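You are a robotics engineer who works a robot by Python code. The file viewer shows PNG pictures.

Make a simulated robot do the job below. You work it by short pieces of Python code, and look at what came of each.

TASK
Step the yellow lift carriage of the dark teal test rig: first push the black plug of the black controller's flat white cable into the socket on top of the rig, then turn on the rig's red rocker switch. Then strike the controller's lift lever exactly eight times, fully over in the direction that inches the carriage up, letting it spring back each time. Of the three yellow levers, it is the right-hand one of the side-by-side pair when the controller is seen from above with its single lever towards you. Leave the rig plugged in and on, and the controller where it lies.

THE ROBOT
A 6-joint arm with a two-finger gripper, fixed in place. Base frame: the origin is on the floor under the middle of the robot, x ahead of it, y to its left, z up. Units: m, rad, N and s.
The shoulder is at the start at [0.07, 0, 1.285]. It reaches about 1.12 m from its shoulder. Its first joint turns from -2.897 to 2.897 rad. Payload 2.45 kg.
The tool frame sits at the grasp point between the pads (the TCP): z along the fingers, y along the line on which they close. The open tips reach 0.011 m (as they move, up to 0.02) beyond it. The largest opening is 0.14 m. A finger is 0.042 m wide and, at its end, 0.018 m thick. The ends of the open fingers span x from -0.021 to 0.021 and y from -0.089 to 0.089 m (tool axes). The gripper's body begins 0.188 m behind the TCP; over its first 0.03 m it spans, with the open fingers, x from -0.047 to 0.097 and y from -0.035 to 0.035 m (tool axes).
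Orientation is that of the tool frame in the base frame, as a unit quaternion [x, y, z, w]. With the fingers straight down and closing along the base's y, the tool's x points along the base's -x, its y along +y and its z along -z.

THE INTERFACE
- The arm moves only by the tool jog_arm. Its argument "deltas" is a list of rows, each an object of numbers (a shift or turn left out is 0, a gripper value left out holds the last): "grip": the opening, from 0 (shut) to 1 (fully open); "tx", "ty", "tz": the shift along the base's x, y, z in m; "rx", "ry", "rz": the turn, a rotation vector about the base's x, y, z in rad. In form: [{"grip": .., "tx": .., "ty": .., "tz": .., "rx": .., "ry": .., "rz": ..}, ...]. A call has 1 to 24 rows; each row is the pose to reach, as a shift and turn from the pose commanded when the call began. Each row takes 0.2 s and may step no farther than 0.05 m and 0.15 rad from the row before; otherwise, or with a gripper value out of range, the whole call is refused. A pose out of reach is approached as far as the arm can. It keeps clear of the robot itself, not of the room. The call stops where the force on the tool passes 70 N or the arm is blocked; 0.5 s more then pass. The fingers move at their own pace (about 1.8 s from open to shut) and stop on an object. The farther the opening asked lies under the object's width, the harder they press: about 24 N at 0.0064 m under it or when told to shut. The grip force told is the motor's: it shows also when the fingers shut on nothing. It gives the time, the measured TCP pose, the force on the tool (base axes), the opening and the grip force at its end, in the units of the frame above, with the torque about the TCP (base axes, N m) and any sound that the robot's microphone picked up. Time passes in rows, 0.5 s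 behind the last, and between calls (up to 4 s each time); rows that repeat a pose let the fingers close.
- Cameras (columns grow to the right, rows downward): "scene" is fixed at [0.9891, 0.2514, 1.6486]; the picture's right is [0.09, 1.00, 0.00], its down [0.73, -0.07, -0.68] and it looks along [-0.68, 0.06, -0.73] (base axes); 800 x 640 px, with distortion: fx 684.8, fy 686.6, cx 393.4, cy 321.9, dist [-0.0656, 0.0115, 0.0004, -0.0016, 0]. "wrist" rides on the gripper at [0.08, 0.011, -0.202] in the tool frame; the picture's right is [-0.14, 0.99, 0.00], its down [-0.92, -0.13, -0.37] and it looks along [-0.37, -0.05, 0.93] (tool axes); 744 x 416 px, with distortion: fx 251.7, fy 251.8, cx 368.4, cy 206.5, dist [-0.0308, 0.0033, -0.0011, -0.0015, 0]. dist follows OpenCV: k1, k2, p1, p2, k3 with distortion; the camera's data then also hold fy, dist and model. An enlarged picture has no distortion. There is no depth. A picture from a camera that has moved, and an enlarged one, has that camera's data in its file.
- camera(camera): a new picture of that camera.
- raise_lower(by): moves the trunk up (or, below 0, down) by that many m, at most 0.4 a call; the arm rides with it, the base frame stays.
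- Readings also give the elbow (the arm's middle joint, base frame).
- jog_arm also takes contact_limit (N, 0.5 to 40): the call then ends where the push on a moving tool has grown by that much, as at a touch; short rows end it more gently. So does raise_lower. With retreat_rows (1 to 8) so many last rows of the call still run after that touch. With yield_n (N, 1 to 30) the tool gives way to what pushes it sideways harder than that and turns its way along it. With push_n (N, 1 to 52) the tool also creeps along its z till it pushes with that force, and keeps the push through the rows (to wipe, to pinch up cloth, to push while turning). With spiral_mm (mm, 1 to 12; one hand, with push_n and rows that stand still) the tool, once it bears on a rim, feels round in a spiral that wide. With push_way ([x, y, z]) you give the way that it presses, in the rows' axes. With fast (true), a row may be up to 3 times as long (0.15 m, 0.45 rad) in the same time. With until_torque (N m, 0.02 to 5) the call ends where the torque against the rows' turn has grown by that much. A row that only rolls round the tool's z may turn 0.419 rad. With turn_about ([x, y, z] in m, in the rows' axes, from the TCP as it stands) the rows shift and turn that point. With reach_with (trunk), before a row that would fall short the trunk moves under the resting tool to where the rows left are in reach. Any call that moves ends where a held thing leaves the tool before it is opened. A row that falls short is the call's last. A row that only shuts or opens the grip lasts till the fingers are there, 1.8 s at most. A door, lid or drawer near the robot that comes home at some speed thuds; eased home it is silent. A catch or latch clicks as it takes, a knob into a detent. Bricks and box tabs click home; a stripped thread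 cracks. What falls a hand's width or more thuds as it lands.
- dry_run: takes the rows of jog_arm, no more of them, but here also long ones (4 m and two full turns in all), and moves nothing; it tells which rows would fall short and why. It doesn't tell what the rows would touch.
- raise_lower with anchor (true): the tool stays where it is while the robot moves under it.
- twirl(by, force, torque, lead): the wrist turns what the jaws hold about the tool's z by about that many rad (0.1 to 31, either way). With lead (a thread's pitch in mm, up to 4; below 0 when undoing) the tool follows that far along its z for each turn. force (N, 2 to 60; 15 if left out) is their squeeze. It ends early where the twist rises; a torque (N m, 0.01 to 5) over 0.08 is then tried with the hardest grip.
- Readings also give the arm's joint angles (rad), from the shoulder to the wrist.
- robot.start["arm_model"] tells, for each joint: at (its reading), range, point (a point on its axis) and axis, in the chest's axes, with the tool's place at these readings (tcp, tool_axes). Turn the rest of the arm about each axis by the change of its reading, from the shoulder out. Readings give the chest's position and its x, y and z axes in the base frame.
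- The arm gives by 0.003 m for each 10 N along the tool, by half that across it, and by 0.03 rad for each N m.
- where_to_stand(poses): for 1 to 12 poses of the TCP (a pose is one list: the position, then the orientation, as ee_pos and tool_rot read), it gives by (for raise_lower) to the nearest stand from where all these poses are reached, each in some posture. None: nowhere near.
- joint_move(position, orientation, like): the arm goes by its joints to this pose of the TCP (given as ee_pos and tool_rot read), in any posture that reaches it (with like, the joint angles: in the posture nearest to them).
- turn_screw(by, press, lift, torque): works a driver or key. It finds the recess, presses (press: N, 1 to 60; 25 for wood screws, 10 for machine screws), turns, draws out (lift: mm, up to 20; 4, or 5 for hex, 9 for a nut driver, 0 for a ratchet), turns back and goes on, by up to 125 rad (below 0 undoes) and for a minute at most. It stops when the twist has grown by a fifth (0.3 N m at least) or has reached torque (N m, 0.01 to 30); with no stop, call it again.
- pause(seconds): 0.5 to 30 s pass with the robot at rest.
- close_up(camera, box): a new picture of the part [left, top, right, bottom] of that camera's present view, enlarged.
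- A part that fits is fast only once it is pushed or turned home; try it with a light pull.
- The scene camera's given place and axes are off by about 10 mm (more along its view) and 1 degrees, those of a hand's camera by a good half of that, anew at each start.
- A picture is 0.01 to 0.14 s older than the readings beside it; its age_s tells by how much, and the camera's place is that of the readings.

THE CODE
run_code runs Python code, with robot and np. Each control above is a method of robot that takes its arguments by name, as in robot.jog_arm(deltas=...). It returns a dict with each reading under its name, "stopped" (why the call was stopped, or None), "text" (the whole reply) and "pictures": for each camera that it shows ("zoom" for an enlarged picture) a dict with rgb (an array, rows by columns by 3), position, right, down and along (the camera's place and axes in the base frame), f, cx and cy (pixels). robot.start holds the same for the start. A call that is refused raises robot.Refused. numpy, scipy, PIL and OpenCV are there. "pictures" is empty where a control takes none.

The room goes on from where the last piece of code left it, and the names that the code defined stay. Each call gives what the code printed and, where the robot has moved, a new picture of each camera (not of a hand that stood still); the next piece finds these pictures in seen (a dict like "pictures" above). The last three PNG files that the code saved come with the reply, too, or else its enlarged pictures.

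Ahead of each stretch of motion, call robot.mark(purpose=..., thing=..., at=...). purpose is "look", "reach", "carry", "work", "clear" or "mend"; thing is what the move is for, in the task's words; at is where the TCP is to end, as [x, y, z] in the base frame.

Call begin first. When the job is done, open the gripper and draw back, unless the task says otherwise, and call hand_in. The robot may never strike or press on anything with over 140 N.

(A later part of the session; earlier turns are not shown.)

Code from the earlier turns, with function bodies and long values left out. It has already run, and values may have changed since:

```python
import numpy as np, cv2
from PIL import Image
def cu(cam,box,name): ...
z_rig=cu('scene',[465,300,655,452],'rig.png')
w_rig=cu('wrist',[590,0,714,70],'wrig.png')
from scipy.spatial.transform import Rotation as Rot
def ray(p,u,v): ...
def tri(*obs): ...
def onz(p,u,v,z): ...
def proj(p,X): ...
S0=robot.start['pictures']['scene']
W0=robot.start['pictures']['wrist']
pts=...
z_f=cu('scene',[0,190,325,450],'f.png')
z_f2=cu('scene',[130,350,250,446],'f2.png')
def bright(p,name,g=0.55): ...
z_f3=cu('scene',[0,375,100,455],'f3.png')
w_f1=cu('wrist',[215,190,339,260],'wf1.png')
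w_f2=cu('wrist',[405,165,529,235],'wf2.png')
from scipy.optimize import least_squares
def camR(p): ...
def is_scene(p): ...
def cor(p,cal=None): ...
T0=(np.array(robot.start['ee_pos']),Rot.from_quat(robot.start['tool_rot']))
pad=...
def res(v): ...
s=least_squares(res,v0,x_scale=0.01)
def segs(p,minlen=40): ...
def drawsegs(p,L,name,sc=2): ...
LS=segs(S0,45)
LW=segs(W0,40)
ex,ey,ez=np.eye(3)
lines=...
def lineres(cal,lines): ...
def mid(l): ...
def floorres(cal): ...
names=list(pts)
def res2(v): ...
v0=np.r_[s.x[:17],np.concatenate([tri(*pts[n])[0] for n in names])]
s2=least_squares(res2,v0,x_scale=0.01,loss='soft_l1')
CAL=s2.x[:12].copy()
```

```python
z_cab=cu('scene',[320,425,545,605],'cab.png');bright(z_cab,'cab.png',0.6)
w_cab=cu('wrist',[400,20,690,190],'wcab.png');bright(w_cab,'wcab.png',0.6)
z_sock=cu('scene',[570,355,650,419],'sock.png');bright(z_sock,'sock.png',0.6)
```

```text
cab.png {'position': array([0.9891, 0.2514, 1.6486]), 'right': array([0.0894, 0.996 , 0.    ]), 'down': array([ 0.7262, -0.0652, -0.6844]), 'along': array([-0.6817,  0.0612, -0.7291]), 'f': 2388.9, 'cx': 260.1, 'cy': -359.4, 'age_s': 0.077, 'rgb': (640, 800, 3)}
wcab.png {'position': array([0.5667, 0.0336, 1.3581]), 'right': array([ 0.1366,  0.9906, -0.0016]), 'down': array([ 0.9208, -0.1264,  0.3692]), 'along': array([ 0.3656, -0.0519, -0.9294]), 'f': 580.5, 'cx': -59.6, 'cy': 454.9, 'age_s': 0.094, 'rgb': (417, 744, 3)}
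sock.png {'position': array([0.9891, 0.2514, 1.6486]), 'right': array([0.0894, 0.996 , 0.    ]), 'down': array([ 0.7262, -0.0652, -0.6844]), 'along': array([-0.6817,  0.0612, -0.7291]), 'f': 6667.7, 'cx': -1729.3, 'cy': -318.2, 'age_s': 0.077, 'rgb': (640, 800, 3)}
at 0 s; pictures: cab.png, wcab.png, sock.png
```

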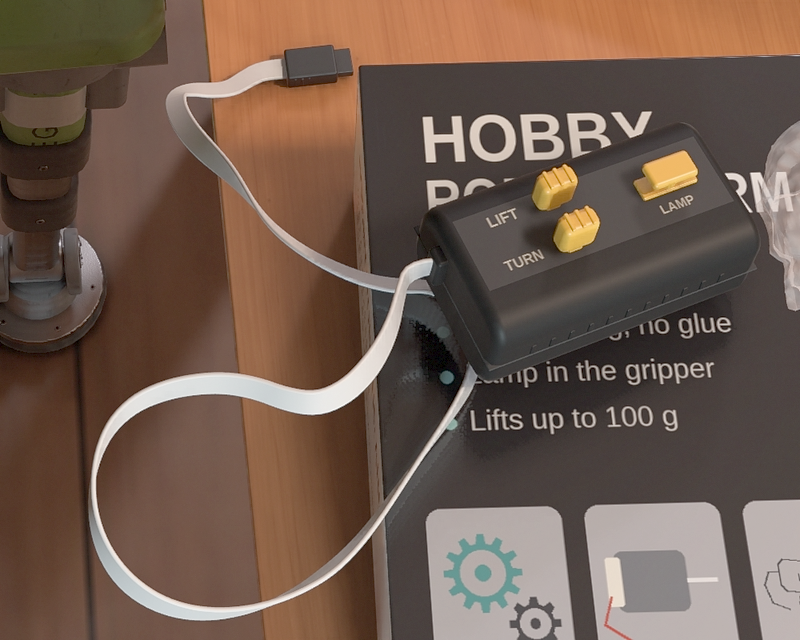

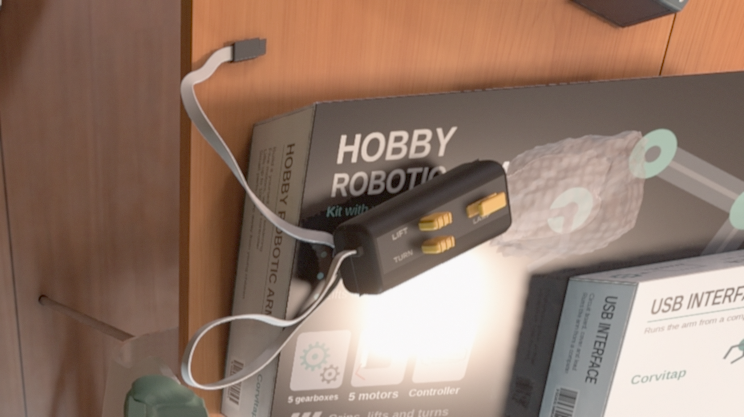

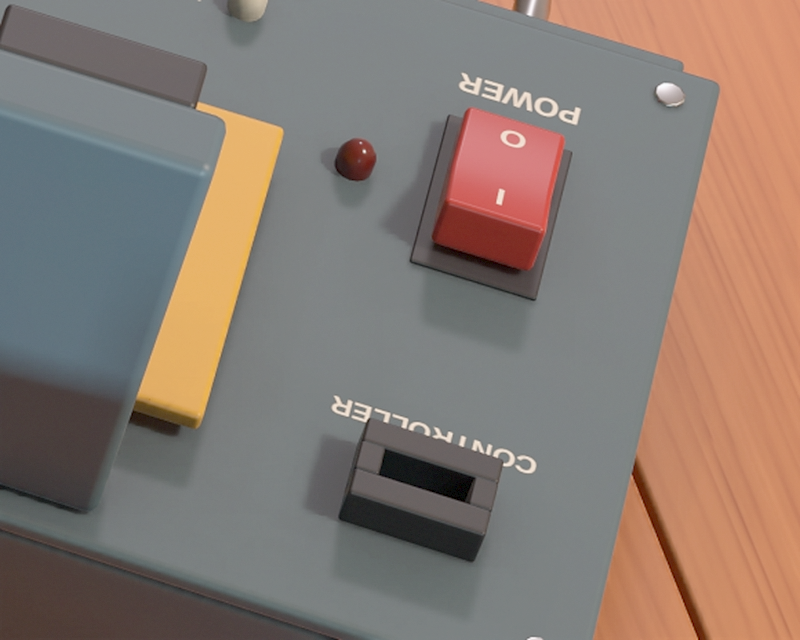

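```python
C=cor
def tric(*obs): return tri(*[(C(p),u,v) for p,u,v in obs])
def height_above(p,uv_top,Xb):
    o,d=ray(C(p),*uv_top);t=((Xb[:2]-o[:2])@d[:2])/(d[:2]@d[:2]);return o+t*d
zt=0.8005
for n,uv in dict(c_near_r=(682,530),c_far_r=(743,264),c_far_l=(146,86),c_near_l=(44,321),s1=(666,505),s2=(722,269),s3=(158,99),s4=(68,311)).items():
    print(n,onz(C(z_rig),*uv,zt))
print('rig bottom',height_above(z_rig,(36,388),onz(C(z_rig),44,321,zt)))
b1=onz(C(z_sock),340,518,zt);b2=onz(C(z_sock),474,560,zt)
print('socket base',b1,b2,np.linalg.norm(b1-b2))
print('socket top',height_above(z_sock,(350,491),b1),height_above(z_sock,(485,534),b2))
zs=height_above(z_sock,(485,534),b2)[2]
for uv in [(370,418),(503,459),(485,534),(350,491),(385,447),(476,476),(469,503),(378,475)]:print(uv,onz(C(z_sock),*uv,zs))
print('switch bezel')
for uv in [(448,115),(571,151),(536,297),(411,260)]:print(uv,onz(C(z_sock),*uv,zt+.001))
t1=onz(C(z_rig),374,413,zt);t2=onz(C(z_rig),479,446,zt)
print('tower base',t1,t2,height_above(z_rig,(416,272),t1),height_above(z_rig,(528,303),t2))
zto=height_above(z_rig,(528,303),t2)[2]
print('tower top far',onz(C(z_rig),422,247,zto),onz(C(z_rig),535,279,zto))
print('socket tri',tric((z_sock,469,503),(w_rig,517,27)),tric((z_sock,485,534),(w_rig,512,47)),tric((z_sock,474,560),(w_rig,487,57)),tric((z_sock,340,518),(w_rig,442,31)))
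# cable
cs=np.array([(283,68),(255,72),(225,88),(190,90),(176,105),(190,140),(230,175),(262,215),(295,248),(340,272),(385,284),(425,287)],float)
cw=np.array([(232,52),(218,57),(205,72),(190,81),(187,92),(194,112),(215,145),(240,178),(262,208),(290,230),(330,240)],float)
def match(cs,cw):
    tt=np.linspace(0,len(cw)-1,400);cwd=np.stack([np.interp(tt,np.arange(len(cw)),cw[:,i]) for i in (0,1)],1)
    for u in cs:
        R=[tric((z_cab,*u),(w_cab,*w)) for w in cwd];e=np.array([r[1][0] for r in R])
        idx=[i for i in range(len(e)) if (i==0 or e[i]<e[i-1]) and (i==len(e)-1 or e[i]<=e[i+1]) and e[i]<0.0015]
        print(u,[(R[i][0].round(3).tolist(),round(e[i],4)) for i in idx])
match(cs,cw)
print()
match(np.array([(472,372),(440,435),(385,510),(320,580),(230,612),(130,590),(95,500),(120,415),(220,382),(320,402),(385,345),(405,280),(430,268)],float),
np.array([(335,275),(300,315),(265,360),(225,384),(197,385),(186,365),(198,332),(240,317),(290,322),(315,295),(337,260),(355,252)],float))
```

```text
c_near_r [0.4911 0.6356 0.8005]
c_far_r [0.3783 0.6971 0.8005]
c_far_l [0.2658 0.4902 0.8005]
c_near_l [0.3775 0.4287 0.8005]
s1 [0.4804 0.6334 0.8005]
s2 [0.3798 0.6884 0.8005]
s3 [0.2731 0.4935 0.8005]
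s4 [0.3738 0.4385 0.8005]
rig bottom [0.3776 0.4291 0.7577]
socket base [0.4542 0.6111 0.8005] [0.4638 0.629  0.8005] 0.020304831688814456
socket top [0.4541 0.611  0.8077] [0.4637 0.629  0.8075]
(370, 418) [0.4412 0.6182 0.8075]
(503, 459) [0.4507 0.636  0.8075]
(485, 534) [0.4637 0.629  0.8075]
(350, 491) [0.454  0.6111 0.8075]
(385, 447) [0.4467 0.6188 0.8075]
(476, 476) [0.4533 0.631  0.8075]
(469, 503) [0.458  0.6284 0.8075]
(378, 475) [0.4516 0.6162 0.8075]
switch bezel
(448, 115) [0.381  0.6513 0.8015]
(571, 151) [0.3901 0.6685 0.8015]
(536, 297) [0.4175 0.6537 0.8015]
(411, 260) [0.4084 0.6365 0.8015]
tower base [0.4311 0.5407 0.8005] [0.4491 0.5746 0.8005] [0.4311 0.5408 0.8841] [0.4489 0.5744 0.8854]
tower top far [0.4217 0.5452 0.8854] [0.4392 0.5797 0.8854]
socket tri (array([0.4587, 0.6278, 0.8088]), [8.565180572814232e-05, 8.565180572795438e-05]) (array([0.464 , 0.6288, 0.808 ]), [5.8412357851280335e-05, 5.8412357851200857e-05]) (array([0.4644, 0.6285, 0.8015]), [6.470722172035573e-05, 6.47072217204551e-05]) (array([0.455 , 0.6105, 0.802 ]), [9.39959925000605e-05, 9.399599249996668e-05])
[283.  68.] [([0.461, 0.302, 0.761], np.float64(0.0))]
[255.  72.] [([0.464, 0.29, 0.764], np.float64(0.0))]
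[225.  88.] [([0.474, 0.276, 0.771], np.float64(0.0001))]
[190.  90.] [([0.48, 0.261, 0.782], np.float64(0.0001)), ([0.604, 0.257, 0.989], np.float64(0.0))]
[176. 105.] [([0.49, 0.255, 0.787], np.float64(0.0)), ([0.601, 0.253, 0.975], np.float64(0.0))]
[190. 140.] [([0.526, 0.259, 0.82], np.float64(0.0)), ([0.593, 0.257, 0.939], np.float64(0.0))]
[230. 175.] [([0.519, 0.274, 0.777], np.float64(0.0)), ([0.596, 0.27, 0.918], np.float64(0.0))]
[262. 215.] [([0.581, 0.282, 0.858], np.float64(0.0)), ([0.588, 0.281, 0.872], np.float64(0.0))]
[295. 248.] [([0.588, 0.293, 0.845], np.float64(0.0002))]
[340. 272.] [([0.499, 0.324, 0.642], np.float64(0.0)), ([0.603, 0.308, 0.853], np.float64(0.0))]
[385. 284.] [([0.452, 0.355, 0.529], np.float64(0.0)), ([0.612, 0.323, 0.857], np.float64(0.0001))]
[425. 287.] [([0.435, 0.38, 0.487], np.float64(0.0001)), ([0.618, 0.336, 0.865], np.float64(0.0001))]

[472. 372.] [([0.649, 0.349, 0.859], np.float64(0.0)), ([0.645, 0.349, 0.852], np.float64(0.0001))]
[440. 435.] [([0.668, 0.335, 0.855], np.float64(0.0002)), ([0.667, 0.335, 0.852], np.float64(0.0002))]
[385. 510.] [([0.693, 0.312, 0.858], np.float64(0.0)), ([0.684, 0.314, 0.833], np.float64(0.0001))]
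[320. 580.] [([0.715, 0.288, 0.861], np.float64(0.0001)), ([0.69, 0.291, 0.79], np.float64(0.0001))]
[230. 612.] [([0.725, 0.257, 0.869], np.float64(0.0001)), ([0.702, 0.258, 0.802], np.float64(0.0001))]
[130. 590.] []
[ 95. 500.] [([0.706, 0.218, 0.923], np.float64(0.0001)), ([0.694, 0.217, 0.893], np.float64(0.0))]
[120. 415.] [([0.693, 0.228, 0.954], np.float64(0.0001)), ([0.669, 0.227, 0.899], np.float64(0.0001))]
[220. 382.] [([0.68, 0.259, 0.941], np.float64(0.0001)), ([0.664, 0.26, 0.905], np.float64(0.0001))]
[320. 402.] [([0.674, 0.292, 0.904], np.float64(0.0002)), ([0.672, 0.292, 0.9], np.float64(0.0001))]
[385. 345.] [([0.653, 0.316, 0.896], np.float64(0.0001)), ([0.651, 0.317, 0.893], np.float64(0.0001))]
[405. 280.] [([0.631, 0.326, 0.897], np.float64(0.0001))]
[430. 268.] [([0.627, 0.335, 0.898], np.float64(0.0001))]
at 0 s; pictures: none, as the robot has not moved
```

```python
def totool(X,T=T0): return T[1].inv().apply(np.array(X)-T[0])
A=totool(tric((z_f3,178,107),(w_f1,411,150))[0]);B=totool(tric((z_f3,100,343),(w_f1,473,362))[0])
r=tric((z_f3,206,262),(w_f1,412,80));D=totool(r[0]);print(A,B,D,r[1])
r=tric((z_f3,216,320),(w_f1,438,95));print(totool(r[0]),r[1])
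r=tric((z_f3,165,490),(w_f1,476,225));print(totool(r[0]),r[1])
def onplane(p,u,v,P,n):
    o,d=ray(C(p),u,v);return o+d*((P-o)@n)/(d@n)
for ang in [18,21]:
    a=np.radians(ang);el=np.array([0,-np.sin(a),np.cos(a)]);n=np.array([0,np.cos(a),np.sin(a)])
    P=T0[0]+T0[1].apply((A+B)/2)
    print(ang)
    for p,L in [(z_f3,[(178,107),(206,262),(216,280),(216,320),(165,490),(135,530),(125,535),(120,492),(100,343)]),(w_f1,[(411,150),(412,80),(408,62),(420,68),(438,95),(476,225),(476,260),(473,362)])]:
        out=[]
        for uv in L:
            X=totool(onplane(p,*uv,P,T0[1].apply(n)));out.append((round(X[0]*1e3,1),round((X-(A+B)/2)@el*1e3,1),round(X[2]*1e3,1)))
        print(np.array(out).tolist())
print('pivot',totool(onplane(z_f,108,235,T0[0]+[0.024,0,0],ex)))
```

```text
[ 0.0156 -0.0618 -0.0298] [-0.0156 -0.0616 -0.0301] [ 0.0155 -0.0708 -0.001 ] [0.00036122859057513524, 0.000361228590575024]
[ 0.0109 -0.0701  0.004 ] [4.679908733281617e-05, 4.679908733281765e-05]
[-0.0113 -0.0702  0.0048] [0.0001528477219894485, 0.00015284772198933096]
18
[[15.6, 0.3, -29.7], [17.4, 33.2, 1.6], [19.7, 40.2, 8.3], [18.0, 46.0, 13.8], [-4.5, 46.9, 14.6], [-14.6, 39.1, 7.2], [-17.5, 35.4, 3.7], [-16.9, 27.5, -3.8], [-15.5, 0.0, -29.9]]
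[[16.0, -1.0, -30.9], [15.7, 29.4, -2.0], [18.0, 31.2, -0.2], [11.0, 50.4, 18.0], [-1.4, 73.9, 40.4], [-29.4, 79.3, 45.5], [-25.8, 55.6, 23.0], [-15.9, 0.3, -29.7]]
21
[[15.7, 0.3, -29.6], [24.0, 43.2, 10.4], [27.7, 52.6, 19.1], [27.1, 60.2, 26.3], [4.2, 61.5, 27.4], [-7.5, 51.0, 17.7], [-11.1, 46.2, 13.2], [-12.0, 35.7, 3.4], [-15.5, 0.0, -29.9]]
[[16.4, -2.4, -32.2], [-1.8, 87.8, 52.0], [-0.3, 94.8, 58.6], [-28.8, 186.4, 144.1], [-95.6, 373.5, 318.7], [-177.2, 437.2, 378.3], [-97.3, 218.6, 174.1], [-16.1, 0.7, -29.3]]
pivot [-0.024   0.0253 -0.1847]
at 0 s; pictures: none, as the robot has not moved
```

```python
AM=robot.start['arm_model'];CH=np.array(robot.start['chest position'])
def fk(q):
    R=Rot.identity();t=np.zeros(3);P=[]
    for i in range(7):
        ax=np.array(AM['axis'][i]);pt=np.array(AM['point'][i]);P.append(CH+R.apply(pt)+t)
        if not ax.any():continue
        r=Rot.from_rotvec(ax/np.linalg.norm(ax)*(q[i]-AM['at'][i]))
        t=t+R.apply(pt-r.apply(pt));R=R*r
    return CH+R.apply(AM['tcp'])+t,R*Rot.from_matrix(np.array(AM['tool_axes']).T),P
def ik(p,R,q0):
    def f(q):
        a,b,_=fk(q);return np.r_[a-p,0.3*(b*R.inv()).as_rotvec(),1e-4*(q-q0)]
    s=least_squares(f,q0);return s.x,np.linalg.norm(s.fun[:6])
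RD=Rot.from_quat([0,1,0,0])
def Rz(d):return Rot.from_euler('z',d,degrees=True)
def Rx(d):return Rot.from_euler('x',d,degrees=True)
def Ry(d):return Rot.from_euler('y',d,degrees=True)
TH=70
Rg=Rz(1.0)*Rx(TH)*Rz(-90)*RD
Ri=Rz(61.9)*Rx(TH-90)*Rz(-90)*RD
print(Rg.as_matrix().T,Ri.as_matrix().T)
ST={'p':T0[0].copy(),'R':T0[1],'g':1.0,'r':robot.start}
def upd(r,show=True):
    ST['p']=np.array(r['ee_pos']);ST['R']=Rot.from_quat(r['tool_rot']);ST['r']=r
    if show:print(r['text'])
    return r
def row(p,R,g=None):
    d=np.array(p)-ST['p'];w=(R*ST['R'].inv()).as_rotvec()
    o=dict(tx=d[0],ty=d[1],tz=d[2],rx=w[0],ry=w[1],rz=w[2])
    if g is not None:o['grip']=g
    return {k:float(v) for k,v in o.items()}
from scipy.interpolate import PchipInterpolator
def path(wps,vmax=0.042,wmax=0.13,ease=(1,1),nmin=2):
    # wps: list of (p,R); smooth path from the present pose
    P=[ST['p']]+[np.array(w[0],float) for w in wps];Wv=[np.zeros(3)]+[(w[1]*ST['R'].inv()).as_rotvec() for w in wps]
    X=np.c_[np.array(P)/vmax,np.array(Wv)/wmax]
    d=np.maximum(np.linalg.norm(np.diff(X[:,:3],axis=0),axis=1),np.linalg.norm(np.diff(X[:,3:],axis=0),axis=1))+1e-6
    f=PchipInterpolator(np.r_[0,np.cumsum(d)],X);tt=np.linspace(0,d.sum(),600);Y=f(tt)
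    ds=np.maximum(np.linalg.norm(np.diff(Y[:,:3],axis=0),axis=1),np.linalg.norm(np.diff(Y[:,3:],axis=0),axis=1))
    s=np.r_[0,np.cumsum(ds)];sm=(s[1:]+s[:-1])/2;a=0.4
    v=np.ones_like(sm)
    if ease[0]:v=np.minimum(v,np.sqrt(2*a*sm+0.01))
    if ease[1]:v=np.minimum(v,np.sqrt(2*a*(s[-1]-sm)+0.01))
    T=np.r_[0,np.cumsum(ds/v)];n=max(nmin,int(np.ceil(T[-1])))
    Z=f(np.interp(np.arange(1,n+1)/n*T[-1],T,tt))
    return [(z[:3]*vmax,Rot.from_rotvec(z[3:]*wmax)*ST['R']) for z in Z]
def rows(pp,g=None):return [row(p,R,g) for p,R in pp]
pre=np.array([0.461,0.275,0.875])
pp=path([(pre,Rg)])
q=np.array(robot.start['joint angles'])
for p,R in pp[::2]+[pp[-1],(np.array([0.461,0.307,0.78]),Rg)]:
    q,e=ik(p,R,q);print(p,q,round(e,4),fk(q)[2][5])
for t in np.linspace(0,1,7):
    R=Rot.from_rotvec((Ri*Rg.inv()).as_rotvec()*t)*Rg;p=np.array([0.47,0.307+t*0.32,0.92])
    q,e=ik(p,R,q);print(p,q,round(e,4))
print(len(pp),robot.dry_run(deltas=rows(pp,0.3))['text'])
```

```text
[[-0.006   0.342   0.9397]
 [ 0.9998  0.0175  0.    ]
 [-0.0164  0.9395 -0.342 ]] [[-0.8289  0.4426 -0.342 ]
 [ 0.471   0.8821 -0.    ]
 [ 0.3017 -0.1611 -0.9397]]
[0.6435 0.0266 1.1514] [-0.035   0.4847  0.      1.6262  0.0228  1.049   0.0503] 0.0 [0.6495 0.0205 1.4712]
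[0.6227 0.0549 1.1198] [-0.0204  0.5444  0.      1.6306  0.1543  1.0838  0.1172] 0.0 [0.659  0.0122 1.4349]
[0.5977 0.0889 1.0821] [0.0032 0.6159 0.     1.6621 0.3233 1.0961 0.1741] 0.0 [ 0.6616 -0.0018  1.3823]
[0.5728 0.1228 1.0443] [0.0298 0.6918 0.     1.7183 0.5076 1.0851 0.1971] 0.0 [ 0.6529 -0.0172  1.3207]
[0.5479 0.1567 1.0066] [0.0554 0.7786 0.     1.7911 0.7115 1.0649 0.1782] 0.0 [ 0.6319 -0.031   1.2517]
[0.5229 0.1907 0.9688] [0.076  0.8841 0.     1.8699 0.9375 1.0547 0.1143] 0.0 [ 0.5984 -0.0401  1.1773]
[0.498  0.2246 0.9311] [0.0865 1.0159 0.     1.9422 1.1805 1.0769 0.0138] 0.0 [ 0.5529 -0.0417  1.0998]
[0.4733 0.2582 0.8936] [ 0.0792  1.1772  0.      1.9945  1.4229  1.1521 -0.0972] 0.0 [ 0.4973 -0.0337  1.0224]
[0.461 0.275 0.875] [ 0.0651  1.2689  0.      2.0093  1.5387  1.2139 -0.1455] 0.0 [ 0.4662 -0.0257  0.9844]
[0.461 0.275 0.875] [ 0.0651  1.2689  0.      2.0093  1.5387  1.2139 -0.1455] 0.0 [ 0.4662 -0.0257  0.9844]
[0.461 0.307 0.78 ] [-0.0157  1.4987  0.      1.8041  1.6275  1.2262 -0.1715] 0.0 [0.4662 0.0063 0.8894]
[0.47  0.307 0.92 ] [-0.0153  1.157   0.      2.0686  1.5993  1.2229 -0.0895] 0.0
[0.47   0.3603 0.92  ] [-0.2211  0.993   0.      2.087   1.6605  0.9752 -0.0708] 0.0
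[0.47   0.4137 0.92  ] [-0.4393  0.8721  0.      2.0371  1.6161  0.6937  0.0529] 0.0
[0.47  0.467 0.92 ] [-0.6537  0.8224  0.      1.9073  1.2578  0.433   0.454 ] 0.0
[0.47   0.5203 0.92  ] [-0.8485  0.8573  0.      1.6955  0.3633  0.3998  1.3355] 0.0
[0.47   0.5737 0.92  ] [-1.0148  0.9772  0.      1.3965 -0.186   0.6659  1.8057] 0.0
[0.47  0.627 0.92 ] [-1.1509  1.1931  0.      0.9676 -0.4056  1.044   1.8585] 0.0
17 every row is in reach
at 0 s; pictures: scene, wrist
```

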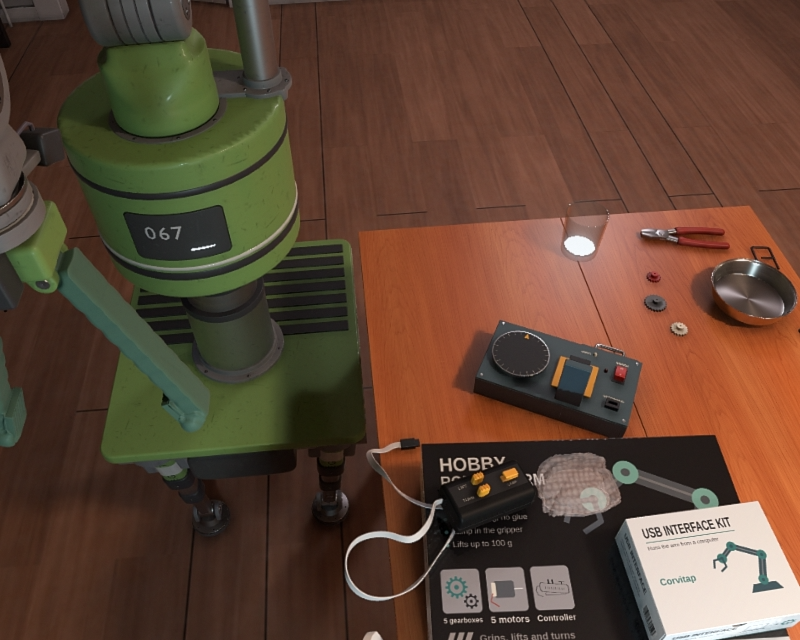

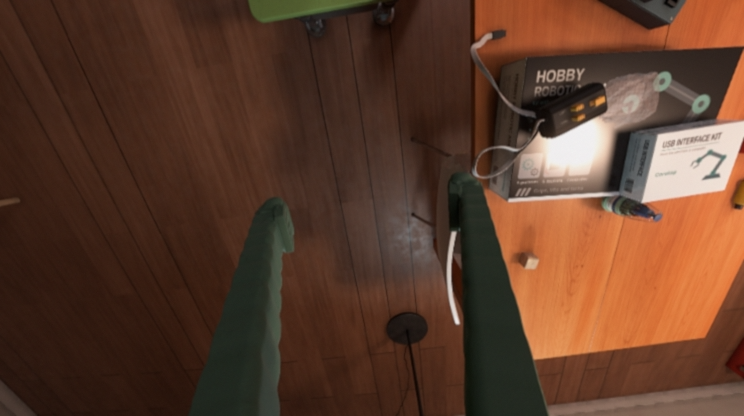

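```python
pre=np.array([0.461,0.28,0.865])
robot.mark(purpose='reach',thing='black plug',at=[0.461,0.302,0.781])
r=upd(robot.jog_arm(deltas=rows(path([(pre,Rg)]),0.28)))
T1=(ST['p'].copy(),ST['R'])
```

```text
time_s: 3.9
ee_pos: [0.462, 0.2824, 0.8648]
tool_rot: [0.573, 0.585, 0.402, -0.41]
ft_force: [-0.6, -0.2, -0.2]
ft_torque: [-0.02, 0.03, -0.03]
gripper_width: 0.039
finger_force: 0.1
joint angles: [0.045, 1.293, 0.0, 1.986, 1.557, 1.216, -0.148]
elbow: [0.4803, -0.0194, 1.3607]
joints allow a turn about the tool's z of: [3.142, -2.793]
trunk travel left (down, up): [-0.095, 0.135]
chest position: [0.0405, 0.0002, 1.2849]
chest axes: [[1.0, 0.0, 0.0001], [0.0, 1.0, 0.0], [-0.0001, 0.0, 1.0]]
at 4 s; pictures: scene, wrist
```

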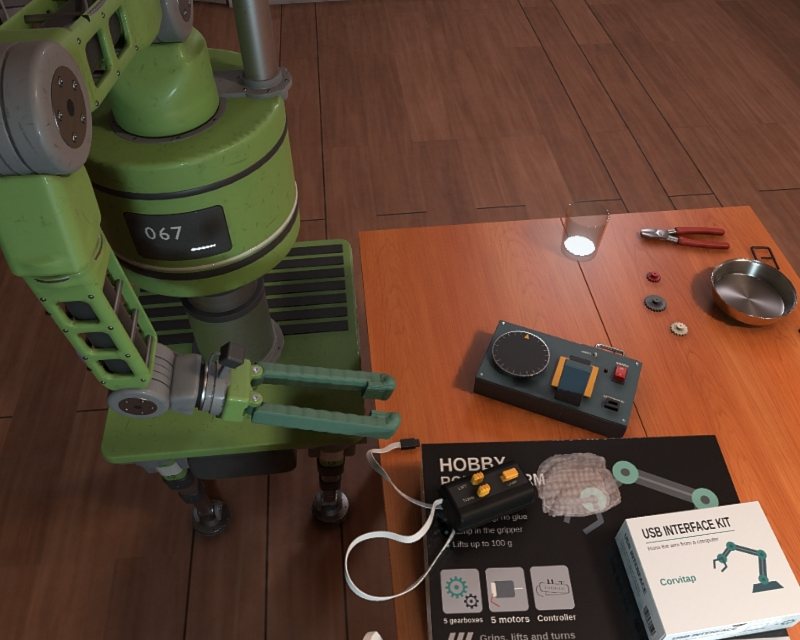

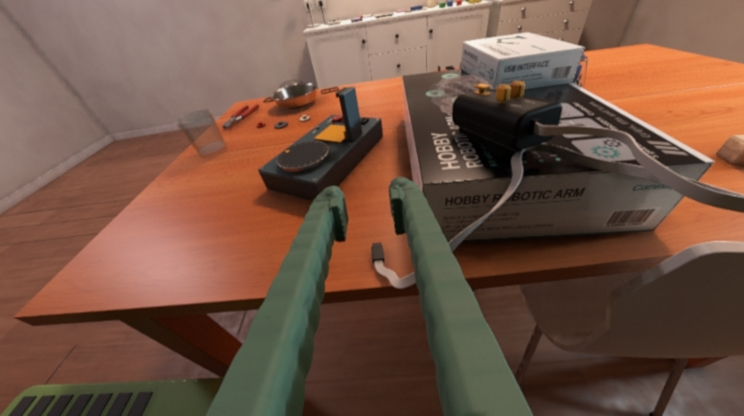

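```python
S1=seen['scene'];W1=seen['wrist']
def cu(cam,box,name,g=0.7):
    p=robot.close_up(camera=cam,box=box)['pictures']['zoom'];bright(p,name,g);return p
w1_plug=cu('wrist',[325,228,449,298],'a.png')
w1_rig=cu('wrist',[225,82,439,202],'b.png')
w1_ctl=cu('wrist',[430,72,620,178],'c.png')
```

```text
at 4 s; pictures: a.png, b.png, c.png
```

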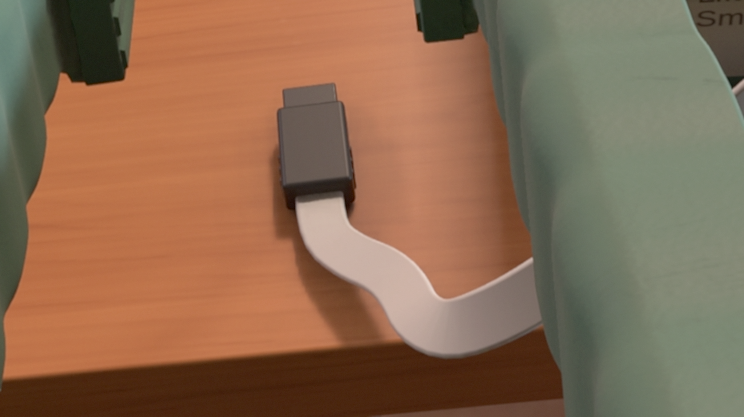

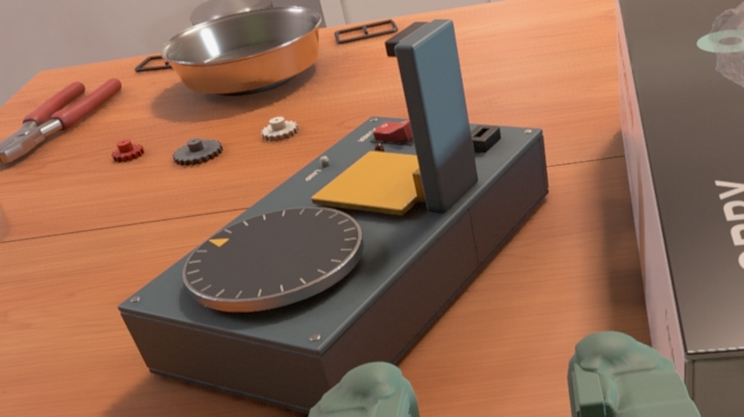

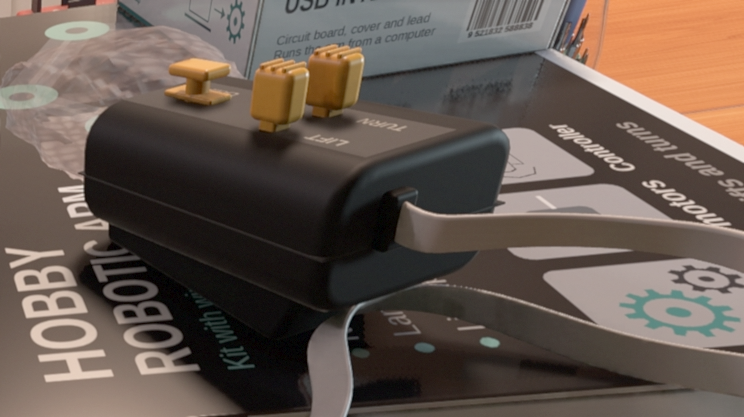

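```python
s1_f=cu('scene',[330,362,440,450],'d.png')
w1_f=cu('wrist',[305,174,429,244],'e.png')
w1_cab=cu('wrist',[350,140,635,300],'f.png')
```

```text
at 4 s; pictures: d.png, e.png, f.png
```

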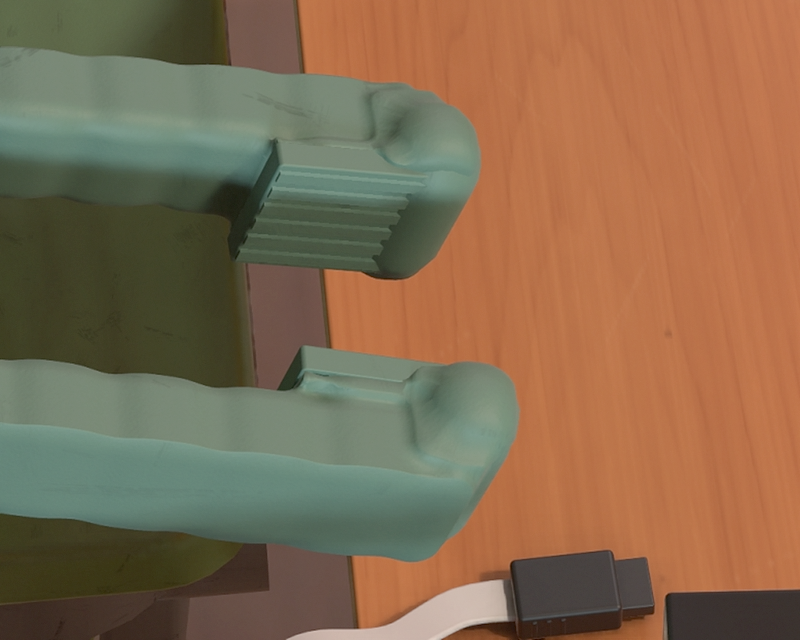

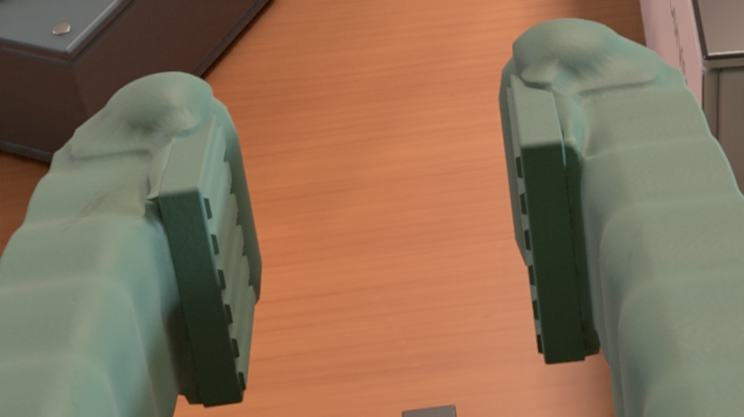

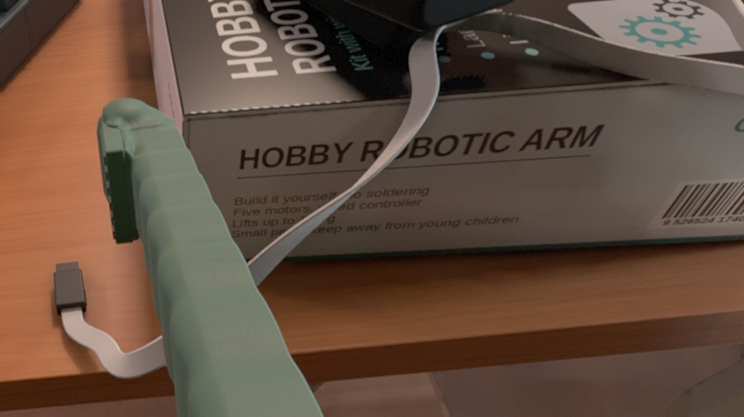

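```python
def add(n,*o): pts[n]=tuple(pts.get(n,()))+tuple(o)
add('plug tip far top',(w1_plug,283,89));add('plug tip near top',(w1_plug,335,83))
add('plug body far front',(w1_plug,279,108));add('plug body near front',(w1_plug,341,102))
add('plug body far back',(w1_plug,284,184));add('plug body near back',(w1_plug,350,177))
add('box corner',(w1_f,705,58))
add('rig screw',(w1_rig,528,131));add('rig corner',(w1_rig,543,129))
add('rig s2',(z_rig,722,269),(w1_rig,374,120));add('rig s3',(z_rig,158,99),(w1_rig,135,299));add('rig s4',(z_rig,68,311),(w1_f,61,29))
add('dial tri',(z_rig,257,155),(w1_rig,220,242))
add('rig bot l',(z_rig,36,388),(w1_rig,330,400)); del pts['rig bot l']
add('panel corner',(w1_ctl,455,130))
add('lift top',(w1_ctl,283,64));add('turn top',(w1_ctl,338,50));add('lamp top',(w1_ctl,200,64))
add('circle1',(w1_ctl,77,30))
add('table c',(S0,358.5,231.7),(W1,13,317))
names=list(pts)
pad1=[(s1_f,279,166,1,-1,0),(s1_f,277,140,1,-1,1),(s1_f,234,262,-1,-1,0),(s1_f,303,346,1,1,0),(s1_f,304,369,1,1,1),
(w1_f,198,188,1,-1,0),(w1_f,159,193,1,-1,1),(w1_f,242,403,-1,-1,0),(w1_f,204,407,-1,-1,1),
(w1_f,521,148,1,1,0),(w1_f,562,143,1,1,1),(w1_f,546,363,-1,1,0),(w1_f,585,359,-1,1,1)]
pads=[(T0,pad),(T1,pad1)]
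def wid(p):
    for i,w in enumerate(WV):
        if np.allclose(p['position'],w['position'],atol=1.5e-3):return i
    raise Exception('no view')
WV=[W0,W1]
def calfor(p,cal,E):
    if is_scene(p):return cal
    c=cal.copy();c[6:]+=E[wid(p)];return c
def ba(init=None):
    names=list(pts);nv=len(WV);npd=len(pads)
    def f(v):
        cal=v[:12];E=v[12:12+6*nv].reshape(-1,6);k0=12+6*nv;w=v[k0];G=v[k0+1:k0+1+4*npd].reshape(-1,4);P=v[k0+1+4*npd:].reshape(-1,3)
        cache={}
        def cc(p):
            if id(p) not in cache:cache[id(p)]=cor(p,calfor(p,cal,E))
            return cache[id(p)]
        r=list(cal/np.array([.007,.007,.012,.015,.015,.015,.004,.004,.006,.007,.007,.007]))
        r+=list((E/np.array([.0005]*3+[.001]*3)).ravel())
        for (T,L),g in zip(pads,G):
            for p,u,vv,sx,sy,k in L:
                X=T[0]+T[1].apply([sx*w,sy*g[2*k],g[2*k+1]])
                r+=list((proj(cc(p),X)[0]-[u,vv])/p['f']/(0.0008 if is_scene(p) else 0.0015))
        for n,X in zip(names,P):
            for p,u,vv in pts[n]:
                r+=list((proj(cc(p),X)[0]-[u,vv])/p['f']/max(0.0005 if is_scene(p) else 0.0013,0.7/p['f']))
        return np.r_[r,lineres(cal,lines),floorres(cal)]
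    v0=np.r_[CAL,np.zeros(6*nv),.0155,np.tile([.03,-.025,.035,-.025],npd),np.concatenate([tric(*pts[n])[0] for n in names])]
    s=least_squares(f,v0,x_scale=0.01,loss='soft_l1',max_nfev=25)
    k0=12+6*nv;sd=np.sqrt(np.diag(np.linalg.inv(s.jac.T@s.jac)))
    print(s.cost,'\n',s.x[:12],'\n',sd[:12],'\n',s.x[12:k0].reshape(-1,6),s.x[k0:k0+1+4*npd])
    P=s.x[k0+1+4*npd:].reshape(-1,3)
    for n,X,e in zip(names,P,sd[k0+1+4*npd:].reshape(-1,3)):print(n,X,e)
    return s.x[:12].copy(),dict(zip(names,P))
CAL,PT=ba()
w1_c2=cu('wrist',[480,110,604,180],'a.png',0.45)
s1_c2=cu('scene',[405,470,505,550],'b.png',0.45)
```

```text
62.95807751415996 
 [-0.0026  0.0052 -0.0124 -0.0325 -0.0008  0.0132  0.0017  0.0002 -0.0019  0.0031 -0.0042  0.0014] 
 [0.0012 0.001  0.0015 0.001  0.0013 0.0008 0.0011 0.0007 0.0007 0.0014 0.0012 0.0012] 
 [[-0.0011 -0.0005  0.0001 -0.0001 -0.0002  0.0006]
 [ 0.001   0.0005 -0.0002 -0.0002 -0.0003 -0.0018]] [ 0.0156  0.0621 -0.0295  0.0671 -0.0307  0.0207 -0.0273  0.0259 -0.0275]
plug tip far top [0.4547 0.3326 0.7577] [0.0004 0.001  0.0011]
plug tip near top [0.4662 0.3324 0.7582] [0.0004 0.001  0.001 ]
plug body far front [0.4539 0.3249 0.7605] [0.0004 0.001  0.0011]
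plug body near front [0.4674 0.3251 0.7602] [0.0004 0.0011 0.0012]
plug body far back [0.4543 0.3044 0.7608] [0.0004 0.0009 0.0011]
plug body near back [0.468  0.3042 0.7612] [0.0004 0.001  0.0013]
box corner [0.5189 0.3264 0.8499] [0.0004 0.0009 0.0007]
rig screw [0.4812 0.6354 0.7975] [0.0006 0.0015 0.001 ]
rig corner [0.4906 0.6386 0.7959] [0.0006 0.0015 0.001 ]
LIFT L [0.621  0.3579 0.9073] [0.0005 0.0009 0.0011]
TURN N [0.6338 0.3738 0.9058] [0.0005 0.001  0.0011]
panel corner [0.6439 0.354  0.9067] [0.0005 0.0008 0.0006]
panel corner2 [0.5882 0.4366 0.8965] [0.0005 0.0011 0.0011]
lift top [0.6106 0.3815 0.9193] [0.0004 0.0009 0.0006]
turn top [0.6268 0.3861 0.9194] [0.0005 0.0009 0.0006]
lamp top [0.6055 0.4231 0.9086] [0.0005 0.001  0.0006]
usb c1 [0.677  0.5488 0.8997] [0.001  0.0017 0.0019]
box c2 [0.5491 0.7315 0.8474] [0.0015 0.0025 0.0024]
circle1 [0.61   0.5718 0.8808] [0.0012 0.0027 0.0011]
circle2 [0.6404 0.6797 0.8487] [0.0011 0.0021 0.0021]
rig s2 [0.3799 0.6909 0.7967] [0.0009 0.0017 0.0012]
rig s3 [0.2727 0.4952 0.7971] [0.001  0.0014 0.0011]
rig s4 [0.3738 0.4398 0.7974] [0.0007 0.0012 0.001 ]
dial tri [0.3142 0.5246 0.8073] [0.0009 0.0014 0.0011]
table c [-0.0349  0.2717  0.7512] [0.0047 0.0015 0.003 ]
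at 4 s; pictures: a.png, b.png
```

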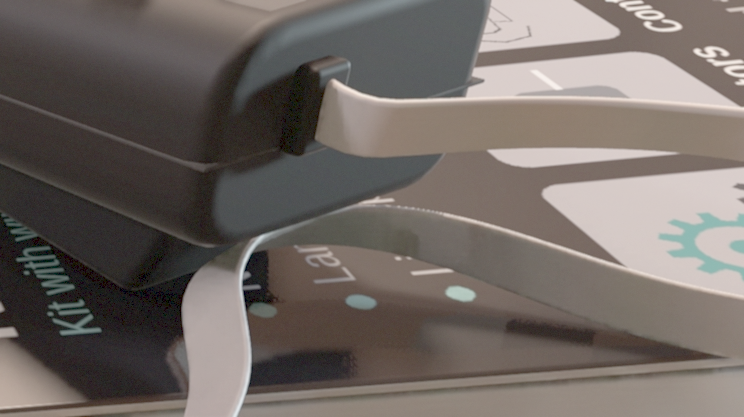

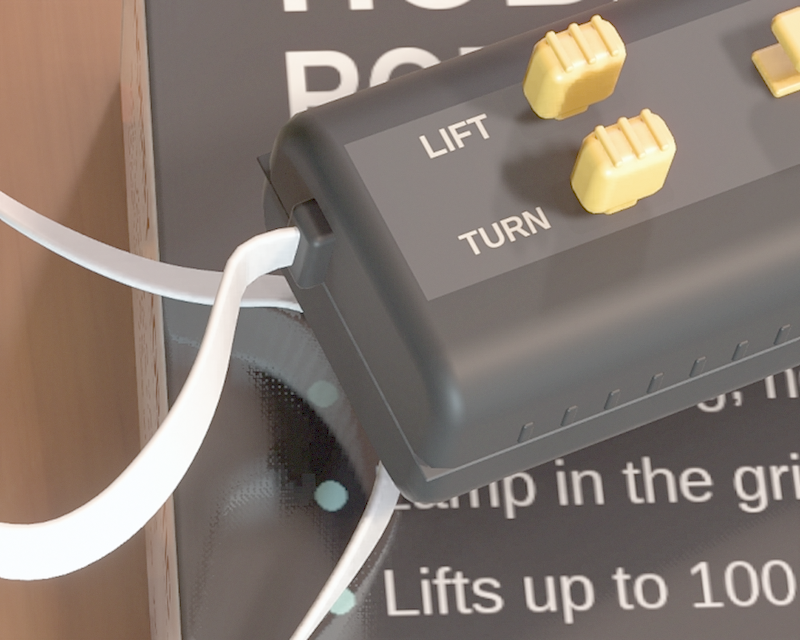

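```python
pts['circle1']=pts['circle1'][:2];add('circle2',(w1_ctl,77,30))
CAL,PT=ba()
top=[(s1_f,-1,[(445,101),(460,112),(476,140),(480,165)]),(s1_f,1,[(470,362),(500,372),(517,400),(519,420)]),(w1_f,-1,[(122,89),(145,76),(175,71),(200,79)]),(w1_f,1,[(530,28),(560,18),(595,22)])]
bot=[(s1_f,-1,[(420,270),(400,279),(380,277)])]
def f(v):
    r=[]
    for sx,G in [(1,top),(-1,bot)]:
        for p,sy,L in G:
            c=T1[0]+T1[1].apply([sx*v[0],sy*v[1],v[2]])
            for uv in L:
                o,d=ray(C(p),*uv);r.append(np.linalg.norm(np.cross(c-o,d))-v[3])
    r.append(v[0]+v[3]-0.021)
    return np.array(r)*1e3
s=least_squares(f,[.011,.028,.009,.01]);print(s.x,s.fun.round(1))
def match2(pa,ca,pb,cb):
    cb=np.array(cb,float);tt=np.linspace(0,len(cb)-1,200);cwd=np.stack([np.interp(tt,np.arange(len(cb)),cb[:,i]) for i in (0,1)],1)
    qa,qb=C(pa),C(pb);out=[]
    for u in ca:
        R=[tri((qa,*u),(qb,*w)) for w in cwd];e=np.array([r[1][0] for r in R]);i=e.argmin();out.append(R[i][0]);print(u,R[i][0],round(e[i],4))
    return np.array(out)
cab=match2(z_cab,cs,w1_cab,[(72,310),(77,328),(100,340),(115,362),(135,364),(160,352),(255,272),(310,222),(360,185),(405,140),(425,90),(425,45),(445,25)])
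print(np.linalg.norm(np.diff(cab,axis=0),axis=1).sum())
```

```text
36.68050067498656 
 [-0.0023  0.0056 -0.0128 -0.0319 -0.0007  0.0129  0.0016  0.0002 -0.0018  0.004  -0.004   0.0019] 
 [0.0012 0.001  0.0016 0.001  0.0012 0.0008 0.0011 0.0007 0.0007 0.0015 0.0012 0.0012] 
 [[-0.0011 -0.0005  0.0002 -0.0005 -0.      0.0011]
 [ 0.0011  0.0006 -0.0002  0.0003 -0.0004 -0.0015]] [ 0.0157  0.0622 -0.0291  0.0672 -0.0303  0.0208 -0.0269  0.026  -0.027 ]
plug tip far top [0.4548 0.333  0.7579] [0.0004 0.001  0.0011]
plug tip near top [0.4662 0.3328 0.7584] [0.0004 0.001  0.001 ]
plug body far front [0.4539 0.3253 0.7607] [0.0004 0.001  0.0011]
plug body near front [0.4674 0.3255 0.7603] [0.0004 0.0011 0.0012]
plug body far back [0.4543 0.3048 0.761 ] [0.0004 0.0009 0.0011]
plug body near back [0.468  0.3046 0.7614] [0.0004 0.001  0.0013]
box corner [0.5189 0.3268 0.8499] [0.0003 0.0009 0.0007]
rig screw [0.4815 0.6356 0.7982] [0.0006 0.0015 0.001 ]
rig corner [0.4909 0.6387 0.7965] [0.0006 0.0015 0.001 ]
LIFT L [0.6211 0.3583 0.9072] [0.0005 0.0009 0.0011]
TURN N [0.6339 0.3742 0.9058] [0.0005 0.001  0.0011]
panel corner [0.6441 0.3543 0.9068] [0.0005 0.0008 0.0006]
panel corner2 [0.5884 0.4369 0.8966] [0.0005 0.0011 0.0011]
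lift top [0.6107 0.3818 0.9194] [0.0004 0.0009 0.0006]
turn top [0.627  0.3864 0.9195] [0.0005 0.0009 0.0006]
lamp top [0.6057 0.4234 0.9088] [0.0005 0.001  0.0006]
usb c1 [0.6773 0.549  0.9002] [0.001  0.0017 0.0019]
box c2 [0.5497 0.7311 0.8487] [0.0014 0.0026 0.0026]
circle1 [0.5903 0.5883 0.8501] [0.0014 0.002  0.0024]
circle2 [0.6417 0.6787 0.8507] [0.0008 0.0018 0.0011]
rig s2 [0.3803 0.691  0.7975] [0.0009 0.0017 0.0013]
rig s3 [0.273  0.4954 0.7978] [0.001  0.0014 0.0011]
rig s4 [0.3739 0.4401 0.7979] [0.0007 0.0012 0.001 ]
dial tri [0.3145 0.5249 0.8079] [0.0009 0.0014 0.0011]
table c [-0.0316  0.2717  0.7536] [0.0049 0.0015 0.0032]
[0.013  0.0303 0.0054 0.0097] [ 0.6 -0.1 -0.6  0.1 -0.1  0.  -0.3 -0.2  0.6  0.4  0.4  0.3  0.9  0.2 -0.3  0.3  0.1 -0.5  1.7]
[283.  68.] [0.4604 0.303  0.7561] 0.0001
[255.  72.] [0.4636 0.2906 0.76  ] 0.0002
[225.  88.] [0.4737 0.2769 0.7663] 0.0
[190.  90.] [0.4789 0.2618 0.7759] 0.0001
[176. 105.] [0.4928 0.2554 0.7886] 0.0001
[190. 140.] [0.5467 0.2589 0.8537] 0.0
[230. 175.] [0.5547 0.2731 0.8389] 0.0
[262. 215.] [0.5845 0.2827 0.8618] 0.0002
[295. 248.] [0.5927 0.2943 0.8507] 0.0008
[340. 272.] [0.6024 0.3093 0.8468] 0.0
[385. 284.] [0.5259 0.3413 0.6765] 0.0001
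[425. 287.] [0.6175 0.3379 0.8592] 0.0
0.6455463931139489
at 4 s; pictures: none, as the robot has not moved
```

```python
TH=75
Rg=Rz(1.0)*Rx(TH)*Rz(-90)*RD
r=upd(robot.jog_arm(deltas=rows(path([([0.461,0.3085,0.790],Rg)],vmax=0.016),0.25)))
T2=(ST['p'].copy(),ST['R'])
w2=cu('wrist',[305,180,447,260],'a.png')
s2=cu('scene',[345,400,445,480],'b.png')
```

```text
time_s: 5.8
ee_pos: [0.4602, 0.3068, 0.7893]
tool_rot: [0.557, 0.565, 0.427, -0.434]
ft_force: [0.3, 0.3, 0.5]
ft_torque: [-0.01, -0.02, 0.01]
gripper_width: 0.0351
finger_force: 0.0
joint angles: [0.005, 1.541, 0.0, 1.761, 1.593, 1.309, -0.166]
elbow: [0.4882, -0.0012, 1.254]
joints allow a turn about the tool's z of: [3.142, -2.793]
trunk travel left (down, up): [-0.095, 0.135]
chest position: [0.0405, 0.0001, 1.2849]
chest axes: [[1.0, 0.0, 0.0001], [0.0, 1.0, 0.0001], [-0.0001, -0.0001, 1.0]]
at 6 s; pictures: scene, wrist, a.png, b.png
```

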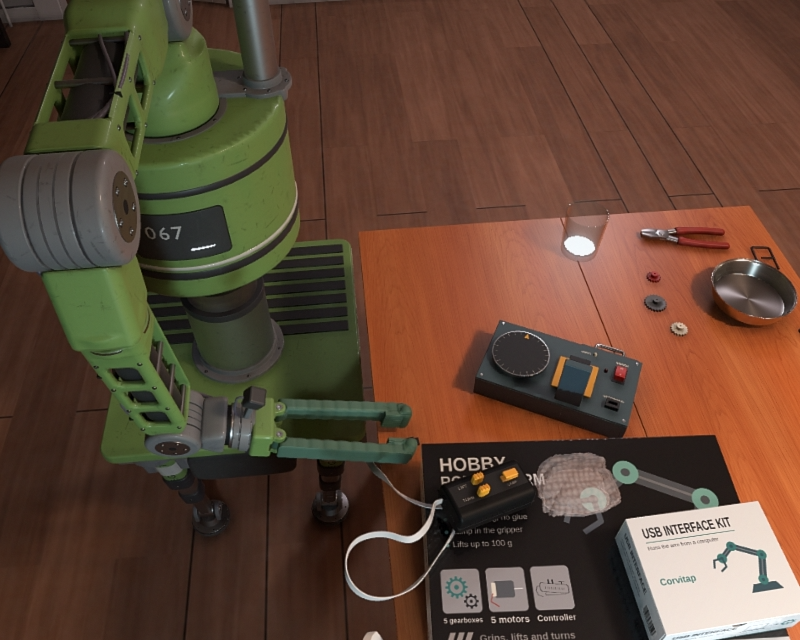

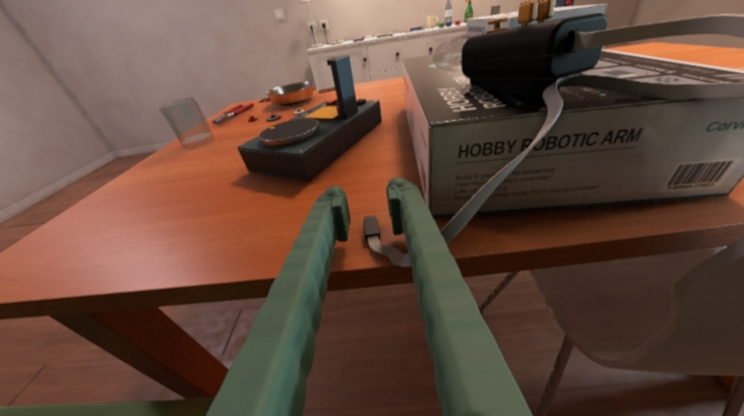

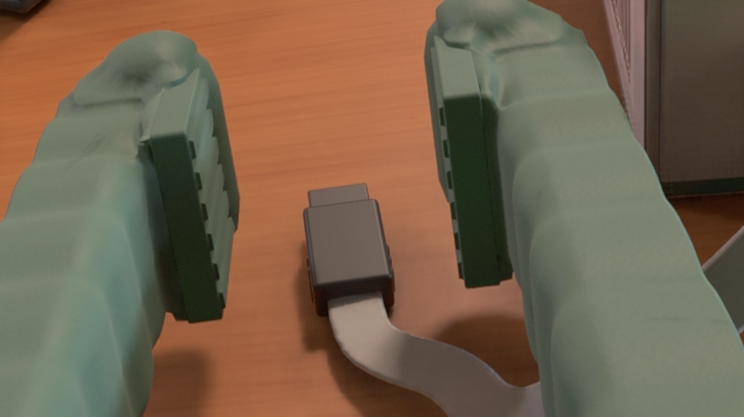

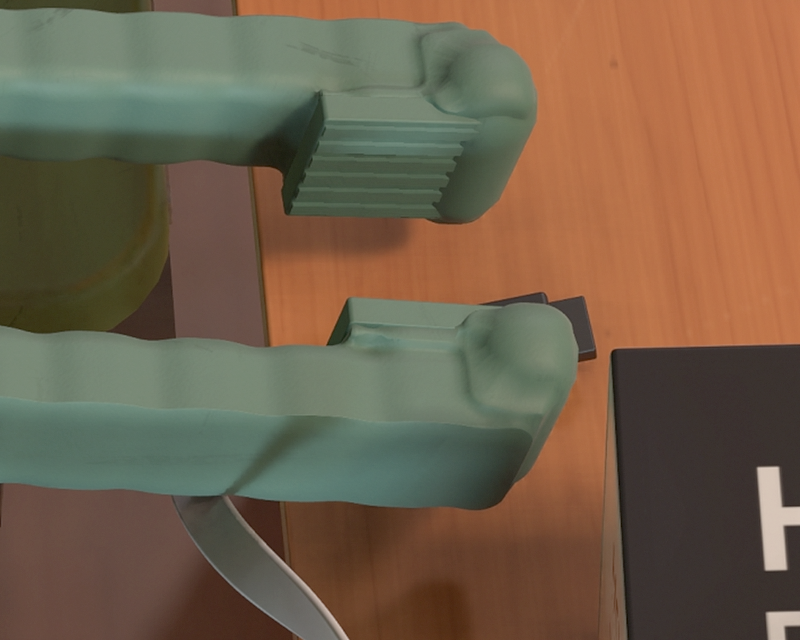

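```python
W2=seen['wrist'];S2=seen['scene']
print(tric((s2,583,296),(w2,308,191)),tric((s2,596,347),(w2,366,184)),tric((s2,543,293),(w2,305,209)))
for uv,z in [((308,191),.758),((366,184),.758),((305,209),.7605),((375,201),.7605),((316,285),.761),((387,274),.761)]:
    X=onz(C(w2),*uv,z);print(X,totool(X,T2))
for a,b in [((326,119),(187,135)),((322,91),(150,139)),((288,215),(222,319)),((350,297),(443,98))]:
    X,e=tric((s2,*a),(w2,*b));print(totool(X,T2),e)
print(tric((s2,613,351),(W2,429.5,123.5)))
print(ST['R'].as_matrix().T)
```

```text
(array([0.4524, 0.3317, 0.7606]), [0.0006046833854755197, 0.0006046833854754339]) (array([0.4637, 0.3327, 0.76  ]), [0.0003339550766235208, 0.0003339550766234366]) (array([0.4521, 0.3241, 0.7624]), [0.0006048024395689726, 0.0006048024395689361])
[0.4515 0.3356 0.758 ] [-0.0228 -0.0082  0.036 ]
[0.4633 0.3356 0.758 ] [-0.0228  0.0035  0.0358]
[0.4513 0.3269 0.7605] [-0.0226 -0.0086  0.027 ]
[0.465  0.3268 0.7605] [-0.0227  0.0051  0.0267]
[0.4533 0.3044 0.761 ] [-0.0279 -0.007   0.0052]
[0.4662 0.3052 0.761 ] [-0.0278  0.006   0.0057]
[ 0.0157 -0.0189 -0.0271] [0.0002384801339829913, 0.00023848013398314636]
[ 0.0161 -0.0245 -0.0274] [1.3593089458963993e-05, 1.3593089458986078e-05]
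[-0.0156 -0.0189 -0.0266] [0.0005930146731873441, 0.0005930146731874022]
[ 0.0158  0.0189 -0.0267] [0.0005950760322015353, 0.0005950760322013136]
(array([0.5181, 0.3272, 0.8492]), [0.0006538844983968178, 0.0006538844983967359])
[[-0.0029  0.2587  0.9659]
 [ 0.9999  0.015  -0.001 ]
 [-0.0147  0.9658 -0.2587]]
at 6 s; pictures: none, as the robot has not moved
```

```python
p0=ST['p'].copy();R0=ST['R']
zs=[0.786,0.782,0.779,0.7775,0.776,0.775,0.774,0.773,0.772,0.771,0.770]
rr=[row([0.4597,0.3085,z],R0,0.21) for z in zs]
r=upd(robot.jog_arm(deltas=rr,contact_limit=2.5))
T3=(ST['p'].copy(),ST['R'])
w3=cu('wrist',[305,180,447,260],'a.png')
s3=cu('scene',[345,400,445,480],'b.png')
```

```text
time_s: 8.6
ee_pos: [0.4592, 0.31, 0.7733]
tool_rot: [0.557, 0.564, 0.428, -0.434]
ft_force: [0.1, -0.2, 0.9]
ft_torque: [0.01, -0.01, -0.02]
gripper_width: 0.0292
finger_force: 0.0
joint angles: [-0.002, 1.58, 0.0, 1.719, 1.6, 1.311, -0.164]
elbow: [0.4836, 0.0016, 1.2431]
joints allow a turn about the tool's z of: [3.142, -2.793]
trunk travel left (down, up): [-0.095, 0.135]
chest position: [0.0406, 0.0002, 1.2849]
chest axes: [[1.0, 0.0, 0.0], [0.0, 1.0, 0.0], [0.0, 0.0, 1.0]]
stopped in row 11: the force on the tool changed by as much as was asked; the commanded pose now lies on the row's line, as far along as the tool got
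at 9 s; pictures: scene, wrist, a.png, b.png
```

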